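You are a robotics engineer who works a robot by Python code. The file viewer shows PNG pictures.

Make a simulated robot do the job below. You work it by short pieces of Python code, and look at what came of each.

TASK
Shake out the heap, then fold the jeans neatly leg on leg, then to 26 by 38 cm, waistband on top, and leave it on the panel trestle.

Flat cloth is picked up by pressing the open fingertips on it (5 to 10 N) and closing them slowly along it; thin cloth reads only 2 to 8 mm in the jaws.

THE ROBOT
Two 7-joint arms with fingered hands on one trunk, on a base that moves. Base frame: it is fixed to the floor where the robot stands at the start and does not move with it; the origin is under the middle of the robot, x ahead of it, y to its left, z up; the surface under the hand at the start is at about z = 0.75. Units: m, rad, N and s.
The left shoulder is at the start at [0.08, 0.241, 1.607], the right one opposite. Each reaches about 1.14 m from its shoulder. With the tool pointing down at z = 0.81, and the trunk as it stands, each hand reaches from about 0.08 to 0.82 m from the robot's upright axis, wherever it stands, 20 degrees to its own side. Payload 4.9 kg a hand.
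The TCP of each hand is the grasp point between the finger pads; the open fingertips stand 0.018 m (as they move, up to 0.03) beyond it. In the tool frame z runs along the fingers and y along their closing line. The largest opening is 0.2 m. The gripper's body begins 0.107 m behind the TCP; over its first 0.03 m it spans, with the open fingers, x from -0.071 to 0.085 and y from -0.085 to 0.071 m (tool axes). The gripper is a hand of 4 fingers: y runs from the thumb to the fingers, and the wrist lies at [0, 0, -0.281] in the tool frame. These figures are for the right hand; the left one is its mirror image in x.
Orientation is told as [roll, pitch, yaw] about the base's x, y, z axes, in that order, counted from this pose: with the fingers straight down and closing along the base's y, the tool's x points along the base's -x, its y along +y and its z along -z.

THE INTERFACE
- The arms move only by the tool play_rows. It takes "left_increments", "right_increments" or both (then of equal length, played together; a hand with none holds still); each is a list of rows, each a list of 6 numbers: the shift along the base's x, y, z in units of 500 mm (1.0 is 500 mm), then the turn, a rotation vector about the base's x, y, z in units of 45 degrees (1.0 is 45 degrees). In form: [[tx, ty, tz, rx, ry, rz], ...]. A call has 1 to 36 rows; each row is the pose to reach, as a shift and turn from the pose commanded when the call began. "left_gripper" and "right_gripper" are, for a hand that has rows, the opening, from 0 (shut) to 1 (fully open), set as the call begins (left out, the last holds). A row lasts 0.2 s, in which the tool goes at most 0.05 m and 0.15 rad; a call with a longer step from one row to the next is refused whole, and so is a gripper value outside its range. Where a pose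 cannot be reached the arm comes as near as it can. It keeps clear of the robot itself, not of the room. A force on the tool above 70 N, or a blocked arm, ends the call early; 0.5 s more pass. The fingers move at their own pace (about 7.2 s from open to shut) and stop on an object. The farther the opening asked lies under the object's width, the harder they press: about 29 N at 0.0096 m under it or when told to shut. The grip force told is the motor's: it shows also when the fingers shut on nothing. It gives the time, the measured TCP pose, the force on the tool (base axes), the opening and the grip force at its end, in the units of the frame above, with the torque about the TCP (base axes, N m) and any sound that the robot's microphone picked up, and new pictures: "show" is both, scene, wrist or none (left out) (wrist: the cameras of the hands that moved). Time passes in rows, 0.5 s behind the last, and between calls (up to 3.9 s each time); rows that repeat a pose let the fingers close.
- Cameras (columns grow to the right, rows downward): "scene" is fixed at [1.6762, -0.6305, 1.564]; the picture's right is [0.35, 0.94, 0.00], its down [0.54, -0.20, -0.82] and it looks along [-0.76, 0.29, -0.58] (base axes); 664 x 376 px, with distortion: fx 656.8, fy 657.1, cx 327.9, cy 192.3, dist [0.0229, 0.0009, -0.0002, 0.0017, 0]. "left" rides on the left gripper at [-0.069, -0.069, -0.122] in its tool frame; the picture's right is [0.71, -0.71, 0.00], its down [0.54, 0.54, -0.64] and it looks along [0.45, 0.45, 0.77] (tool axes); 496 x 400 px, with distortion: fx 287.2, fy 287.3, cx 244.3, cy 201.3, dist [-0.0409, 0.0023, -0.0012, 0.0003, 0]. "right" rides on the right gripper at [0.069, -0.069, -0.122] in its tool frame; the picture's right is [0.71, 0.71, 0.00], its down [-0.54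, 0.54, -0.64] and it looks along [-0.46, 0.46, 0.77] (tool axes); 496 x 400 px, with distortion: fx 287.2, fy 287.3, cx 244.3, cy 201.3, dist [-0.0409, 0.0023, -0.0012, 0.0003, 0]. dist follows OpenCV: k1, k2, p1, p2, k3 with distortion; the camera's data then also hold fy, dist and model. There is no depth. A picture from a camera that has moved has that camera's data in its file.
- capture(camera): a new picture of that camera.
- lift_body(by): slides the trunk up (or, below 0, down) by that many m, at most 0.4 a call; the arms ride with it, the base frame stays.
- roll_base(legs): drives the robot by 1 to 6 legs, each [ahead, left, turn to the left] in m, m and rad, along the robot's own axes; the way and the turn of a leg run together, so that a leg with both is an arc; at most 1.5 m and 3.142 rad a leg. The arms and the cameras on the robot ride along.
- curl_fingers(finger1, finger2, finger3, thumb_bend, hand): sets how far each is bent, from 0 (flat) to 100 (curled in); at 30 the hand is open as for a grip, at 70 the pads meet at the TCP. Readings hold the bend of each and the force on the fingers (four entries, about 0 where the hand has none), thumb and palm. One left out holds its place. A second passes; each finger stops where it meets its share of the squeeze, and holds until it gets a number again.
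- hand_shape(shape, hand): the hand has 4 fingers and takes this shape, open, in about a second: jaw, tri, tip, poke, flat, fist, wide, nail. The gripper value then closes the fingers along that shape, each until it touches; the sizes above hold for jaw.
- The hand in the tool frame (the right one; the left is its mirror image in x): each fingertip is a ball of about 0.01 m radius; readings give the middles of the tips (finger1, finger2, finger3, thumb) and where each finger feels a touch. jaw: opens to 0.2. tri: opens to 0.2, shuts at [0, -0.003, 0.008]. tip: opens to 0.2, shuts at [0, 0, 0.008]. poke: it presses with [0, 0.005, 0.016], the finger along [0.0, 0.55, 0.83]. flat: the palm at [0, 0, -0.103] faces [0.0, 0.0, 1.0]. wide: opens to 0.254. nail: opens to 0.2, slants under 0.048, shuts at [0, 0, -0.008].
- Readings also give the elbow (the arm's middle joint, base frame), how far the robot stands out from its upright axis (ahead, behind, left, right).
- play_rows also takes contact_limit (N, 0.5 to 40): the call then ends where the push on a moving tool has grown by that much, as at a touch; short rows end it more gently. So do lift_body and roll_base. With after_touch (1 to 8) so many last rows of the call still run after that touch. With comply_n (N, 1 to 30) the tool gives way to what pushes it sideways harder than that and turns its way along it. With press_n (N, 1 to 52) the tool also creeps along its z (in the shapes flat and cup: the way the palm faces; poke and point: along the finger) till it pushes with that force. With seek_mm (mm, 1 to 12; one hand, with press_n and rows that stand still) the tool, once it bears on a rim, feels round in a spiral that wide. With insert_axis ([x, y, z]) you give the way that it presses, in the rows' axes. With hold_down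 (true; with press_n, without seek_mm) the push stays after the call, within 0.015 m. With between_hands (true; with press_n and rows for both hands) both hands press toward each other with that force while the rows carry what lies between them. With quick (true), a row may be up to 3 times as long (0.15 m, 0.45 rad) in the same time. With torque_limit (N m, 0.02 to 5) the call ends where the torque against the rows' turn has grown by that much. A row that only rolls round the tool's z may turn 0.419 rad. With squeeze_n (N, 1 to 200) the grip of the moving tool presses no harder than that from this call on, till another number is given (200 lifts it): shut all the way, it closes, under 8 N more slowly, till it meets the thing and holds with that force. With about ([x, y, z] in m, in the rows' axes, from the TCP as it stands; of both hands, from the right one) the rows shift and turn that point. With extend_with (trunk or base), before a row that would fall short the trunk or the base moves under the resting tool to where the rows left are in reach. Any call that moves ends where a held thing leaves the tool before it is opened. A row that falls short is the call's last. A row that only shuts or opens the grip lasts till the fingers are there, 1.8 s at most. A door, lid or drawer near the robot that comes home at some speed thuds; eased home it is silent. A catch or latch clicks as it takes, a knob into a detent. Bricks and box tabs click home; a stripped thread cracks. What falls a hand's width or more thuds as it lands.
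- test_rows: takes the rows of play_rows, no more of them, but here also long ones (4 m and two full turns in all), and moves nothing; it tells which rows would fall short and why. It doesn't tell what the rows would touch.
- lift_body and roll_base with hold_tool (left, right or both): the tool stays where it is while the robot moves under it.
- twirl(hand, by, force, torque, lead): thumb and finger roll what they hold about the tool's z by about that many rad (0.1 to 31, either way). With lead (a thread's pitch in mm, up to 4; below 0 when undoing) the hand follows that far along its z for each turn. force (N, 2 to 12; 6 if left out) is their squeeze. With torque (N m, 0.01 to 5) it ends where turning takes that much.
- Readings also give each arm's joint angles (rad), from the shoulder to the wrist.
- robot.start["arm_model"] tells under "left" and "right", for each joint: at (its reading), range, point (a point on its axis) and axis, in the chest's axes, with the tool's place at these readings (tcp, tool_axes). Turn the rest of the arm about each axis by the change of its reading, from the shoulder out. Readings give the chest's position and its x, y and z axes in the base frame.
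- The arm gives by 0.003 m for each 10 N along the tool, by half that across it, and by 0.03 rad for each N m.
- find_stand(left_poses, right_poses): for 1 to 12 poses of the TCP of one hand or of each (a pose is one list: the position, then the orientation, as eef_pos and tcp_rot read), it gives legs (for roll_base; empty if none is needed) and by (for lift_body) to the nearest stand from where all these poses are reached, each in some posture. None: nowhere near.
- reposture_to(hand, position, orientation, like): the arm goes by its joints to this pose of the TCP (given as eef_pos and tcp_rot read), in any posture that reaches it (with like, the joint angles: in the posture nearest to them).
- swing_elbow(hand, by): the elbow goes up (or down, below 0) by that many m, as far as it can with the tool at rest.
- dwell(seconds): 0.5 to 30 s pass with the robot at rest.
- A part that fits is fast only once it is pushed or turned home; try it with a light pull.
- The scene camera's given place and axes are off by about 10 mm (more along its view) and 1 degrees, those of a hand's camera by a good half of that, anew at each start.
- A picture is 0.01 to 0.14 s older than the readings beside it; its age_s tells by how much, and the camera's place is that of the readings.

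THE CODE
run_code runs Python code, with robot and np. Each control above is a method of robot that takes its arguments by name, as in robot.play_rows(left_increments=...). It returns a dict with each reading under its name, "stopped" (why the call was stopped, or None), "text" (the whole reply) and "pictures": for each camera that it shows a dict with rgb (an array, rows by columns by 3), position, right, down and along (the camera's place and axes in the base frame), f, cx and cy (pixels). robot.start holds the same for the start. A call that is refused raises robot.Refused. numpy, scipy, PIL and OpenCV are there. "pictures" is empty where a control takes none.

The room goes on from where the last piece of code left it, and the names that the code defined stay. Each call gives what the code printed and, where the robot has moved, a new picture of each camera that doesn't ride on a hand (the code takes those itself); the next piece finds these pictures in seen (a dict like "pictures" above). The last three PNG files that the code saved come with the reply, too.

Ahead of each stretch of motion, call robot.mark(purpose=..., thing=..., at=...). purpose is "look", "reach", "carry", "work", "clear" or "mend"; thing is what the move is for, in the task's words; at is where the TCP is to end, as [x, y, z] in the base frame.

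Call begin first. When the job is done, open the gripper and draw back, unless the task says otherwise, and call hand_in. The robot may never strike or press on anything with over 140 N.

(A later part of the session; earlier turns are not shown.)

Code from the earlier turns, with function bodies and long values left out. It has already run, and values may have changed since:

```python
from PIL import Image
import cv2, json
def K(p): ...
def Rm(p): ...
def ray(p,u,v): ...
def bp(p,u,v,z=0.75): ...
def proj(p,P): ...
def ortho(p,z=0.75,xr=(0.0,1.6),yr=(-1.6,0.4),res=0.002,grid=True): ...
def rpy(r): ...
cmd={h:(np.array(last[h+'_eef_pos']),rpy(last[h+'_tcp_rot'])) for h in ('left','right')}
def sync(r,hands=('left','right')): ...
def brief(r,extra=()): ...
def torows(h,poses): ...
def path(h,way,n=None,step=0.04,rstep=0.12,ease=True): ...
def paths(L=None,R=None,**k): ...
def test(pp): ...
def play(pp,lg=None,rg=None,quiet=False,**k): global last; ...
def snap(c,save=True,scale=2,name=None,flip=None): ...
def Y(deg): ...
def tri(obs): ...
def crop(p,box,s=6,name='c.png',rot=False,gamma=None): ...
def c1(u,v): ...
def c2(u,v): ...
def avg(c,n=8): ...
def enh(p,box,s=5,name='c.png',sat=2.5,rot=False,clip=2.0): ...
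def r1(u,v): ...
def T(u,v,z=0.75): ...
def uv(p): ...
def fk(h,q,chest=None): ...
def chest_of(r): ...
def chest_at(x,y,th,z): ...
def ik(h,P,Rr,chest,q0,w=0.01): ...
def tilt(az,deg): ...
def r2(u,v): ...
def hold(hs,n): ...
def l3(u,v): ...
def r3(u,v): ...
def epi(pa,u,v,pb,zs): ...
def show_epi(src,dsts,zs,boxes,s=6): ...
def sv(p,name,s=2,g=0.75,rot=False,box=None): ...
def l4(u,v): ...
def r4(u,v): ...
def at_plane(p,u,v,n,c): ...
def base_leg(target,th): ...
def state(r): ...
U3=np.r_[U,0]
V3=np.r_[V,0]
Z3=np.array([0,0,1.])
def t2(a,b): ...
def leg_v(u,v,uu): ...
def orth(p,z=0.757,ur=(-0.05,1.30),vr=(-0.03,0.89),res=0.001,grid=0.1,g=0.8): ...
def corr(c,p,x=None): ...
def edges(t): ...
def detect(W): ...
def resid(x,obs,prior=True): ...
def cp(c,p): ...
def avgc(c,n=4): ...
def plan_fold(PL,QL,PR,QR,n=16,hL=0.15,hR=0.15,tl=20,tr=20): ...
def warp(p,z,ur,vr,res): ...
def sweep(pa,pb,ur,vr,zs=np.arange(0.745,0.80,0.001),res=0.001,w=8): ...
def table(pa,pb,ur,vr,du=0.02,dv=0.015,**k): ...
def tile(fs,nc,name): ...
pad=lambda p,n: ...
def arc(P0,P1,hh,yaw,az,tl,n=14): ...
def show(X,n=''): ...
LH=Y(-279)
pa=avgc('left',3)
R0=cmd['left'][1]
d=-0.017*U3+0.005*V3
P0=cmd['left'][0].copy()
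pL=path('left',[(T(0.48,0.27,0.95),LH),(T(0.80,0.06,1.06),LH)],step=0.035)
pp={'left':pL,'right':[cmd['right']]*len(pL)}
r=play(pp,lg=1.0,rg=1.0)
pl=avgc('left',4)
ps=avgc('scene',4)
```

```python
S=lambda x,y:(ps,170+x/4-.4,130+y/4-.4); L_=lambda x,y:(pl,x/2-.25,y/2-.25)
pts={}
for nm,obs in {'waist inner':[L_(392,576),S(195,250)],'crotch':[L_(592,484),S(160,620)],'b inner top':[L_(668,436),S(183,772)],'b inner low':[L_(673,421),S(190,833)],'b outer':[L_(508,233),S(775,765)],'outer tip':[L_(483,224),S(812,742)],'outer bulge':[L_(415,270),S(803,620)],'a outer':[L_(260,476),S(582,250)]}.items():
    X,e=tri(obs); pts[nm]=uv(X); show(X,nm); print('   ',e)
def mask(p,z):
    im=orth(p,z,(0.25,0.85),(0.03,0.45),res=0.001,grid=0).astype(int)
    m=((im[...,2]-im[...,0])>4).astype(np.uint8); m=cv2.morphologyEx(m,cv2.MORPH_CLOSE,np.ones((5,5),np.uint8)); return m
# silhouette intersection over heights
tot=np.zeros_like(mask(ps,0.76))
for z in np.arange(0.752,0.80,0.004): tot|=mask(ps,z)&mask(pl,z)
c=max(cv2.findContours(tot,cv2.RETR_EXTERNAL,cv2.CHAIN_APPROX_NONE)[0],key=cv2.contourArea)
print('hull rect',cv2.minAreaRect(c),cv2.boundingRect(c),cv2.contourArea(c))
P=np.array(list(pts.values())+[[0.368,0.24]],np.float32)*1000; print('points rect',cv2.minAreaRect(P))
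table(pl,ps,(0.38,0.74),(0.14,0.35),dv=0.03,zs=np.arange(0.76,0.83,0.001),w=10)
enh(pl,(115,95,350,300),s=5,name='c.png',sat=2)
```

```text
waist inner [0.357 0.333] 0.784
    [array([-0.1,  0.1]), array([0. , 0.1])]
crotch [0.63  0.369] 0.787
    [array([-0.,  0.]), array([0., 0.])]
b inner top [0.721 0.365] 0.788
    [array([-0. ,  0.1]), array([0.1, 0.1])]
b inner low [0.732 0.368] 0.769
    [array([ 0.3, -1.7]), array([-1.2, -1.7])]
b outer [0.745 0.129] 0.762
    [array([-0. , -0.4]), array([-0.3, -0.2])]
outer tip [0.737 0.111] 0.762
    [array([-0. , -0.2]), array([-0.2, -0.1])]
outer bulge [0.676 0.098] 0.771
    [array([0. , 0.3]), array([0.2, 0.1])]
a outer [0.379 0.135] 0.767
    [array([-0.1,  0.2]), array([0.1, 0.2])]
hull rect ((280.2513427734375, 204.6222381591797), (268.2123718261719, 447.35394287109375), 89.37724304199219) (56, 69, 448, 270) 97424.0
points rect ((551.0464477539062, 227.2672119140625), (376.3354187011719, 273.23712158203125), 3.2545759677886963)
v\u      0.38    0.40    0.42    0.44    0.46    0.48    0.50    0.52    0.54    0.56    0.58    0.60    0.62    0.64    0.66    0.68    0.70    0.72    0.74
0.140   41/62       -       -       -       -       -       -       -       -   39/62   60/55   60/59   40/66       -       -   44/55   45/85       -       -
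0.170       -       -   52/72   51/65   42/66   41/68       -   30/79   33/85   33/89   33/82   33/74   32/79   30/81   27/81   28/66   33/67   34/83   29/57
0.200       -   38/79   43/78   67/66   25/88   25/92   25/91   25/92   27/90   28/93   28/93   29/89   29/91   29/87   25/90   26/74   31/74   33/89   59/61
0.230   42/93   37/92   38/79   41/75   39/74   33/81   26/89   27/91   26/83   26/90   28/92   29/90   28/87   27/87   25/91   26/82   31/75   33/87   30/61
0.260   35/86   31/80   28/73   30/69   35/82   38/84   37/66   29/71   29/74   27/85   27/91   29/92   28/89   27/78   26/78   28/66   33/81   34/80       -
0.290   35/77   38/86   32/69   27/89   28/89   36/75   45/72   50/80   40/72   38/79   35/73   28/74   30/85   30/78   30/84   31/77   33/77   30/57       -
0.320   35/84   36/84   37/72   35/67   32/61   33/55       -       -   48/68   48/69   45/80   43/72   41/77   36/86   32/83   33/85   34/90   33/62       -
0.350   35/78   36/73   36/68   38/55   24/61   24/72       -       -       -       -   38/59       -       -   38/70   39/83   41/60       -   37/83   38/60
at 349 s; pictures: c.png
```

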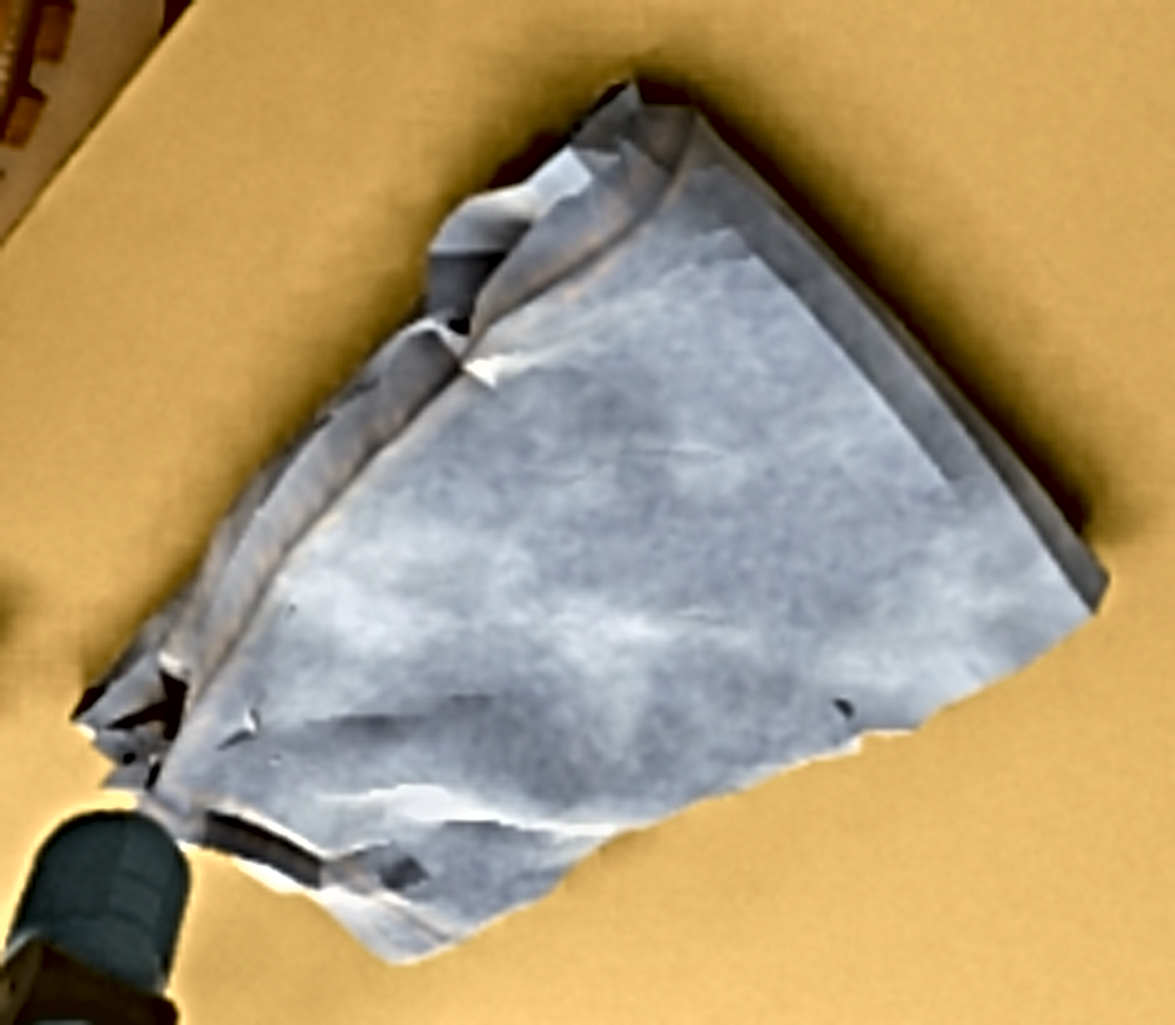

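Request:
hand_in()

```text
Handed in.
```

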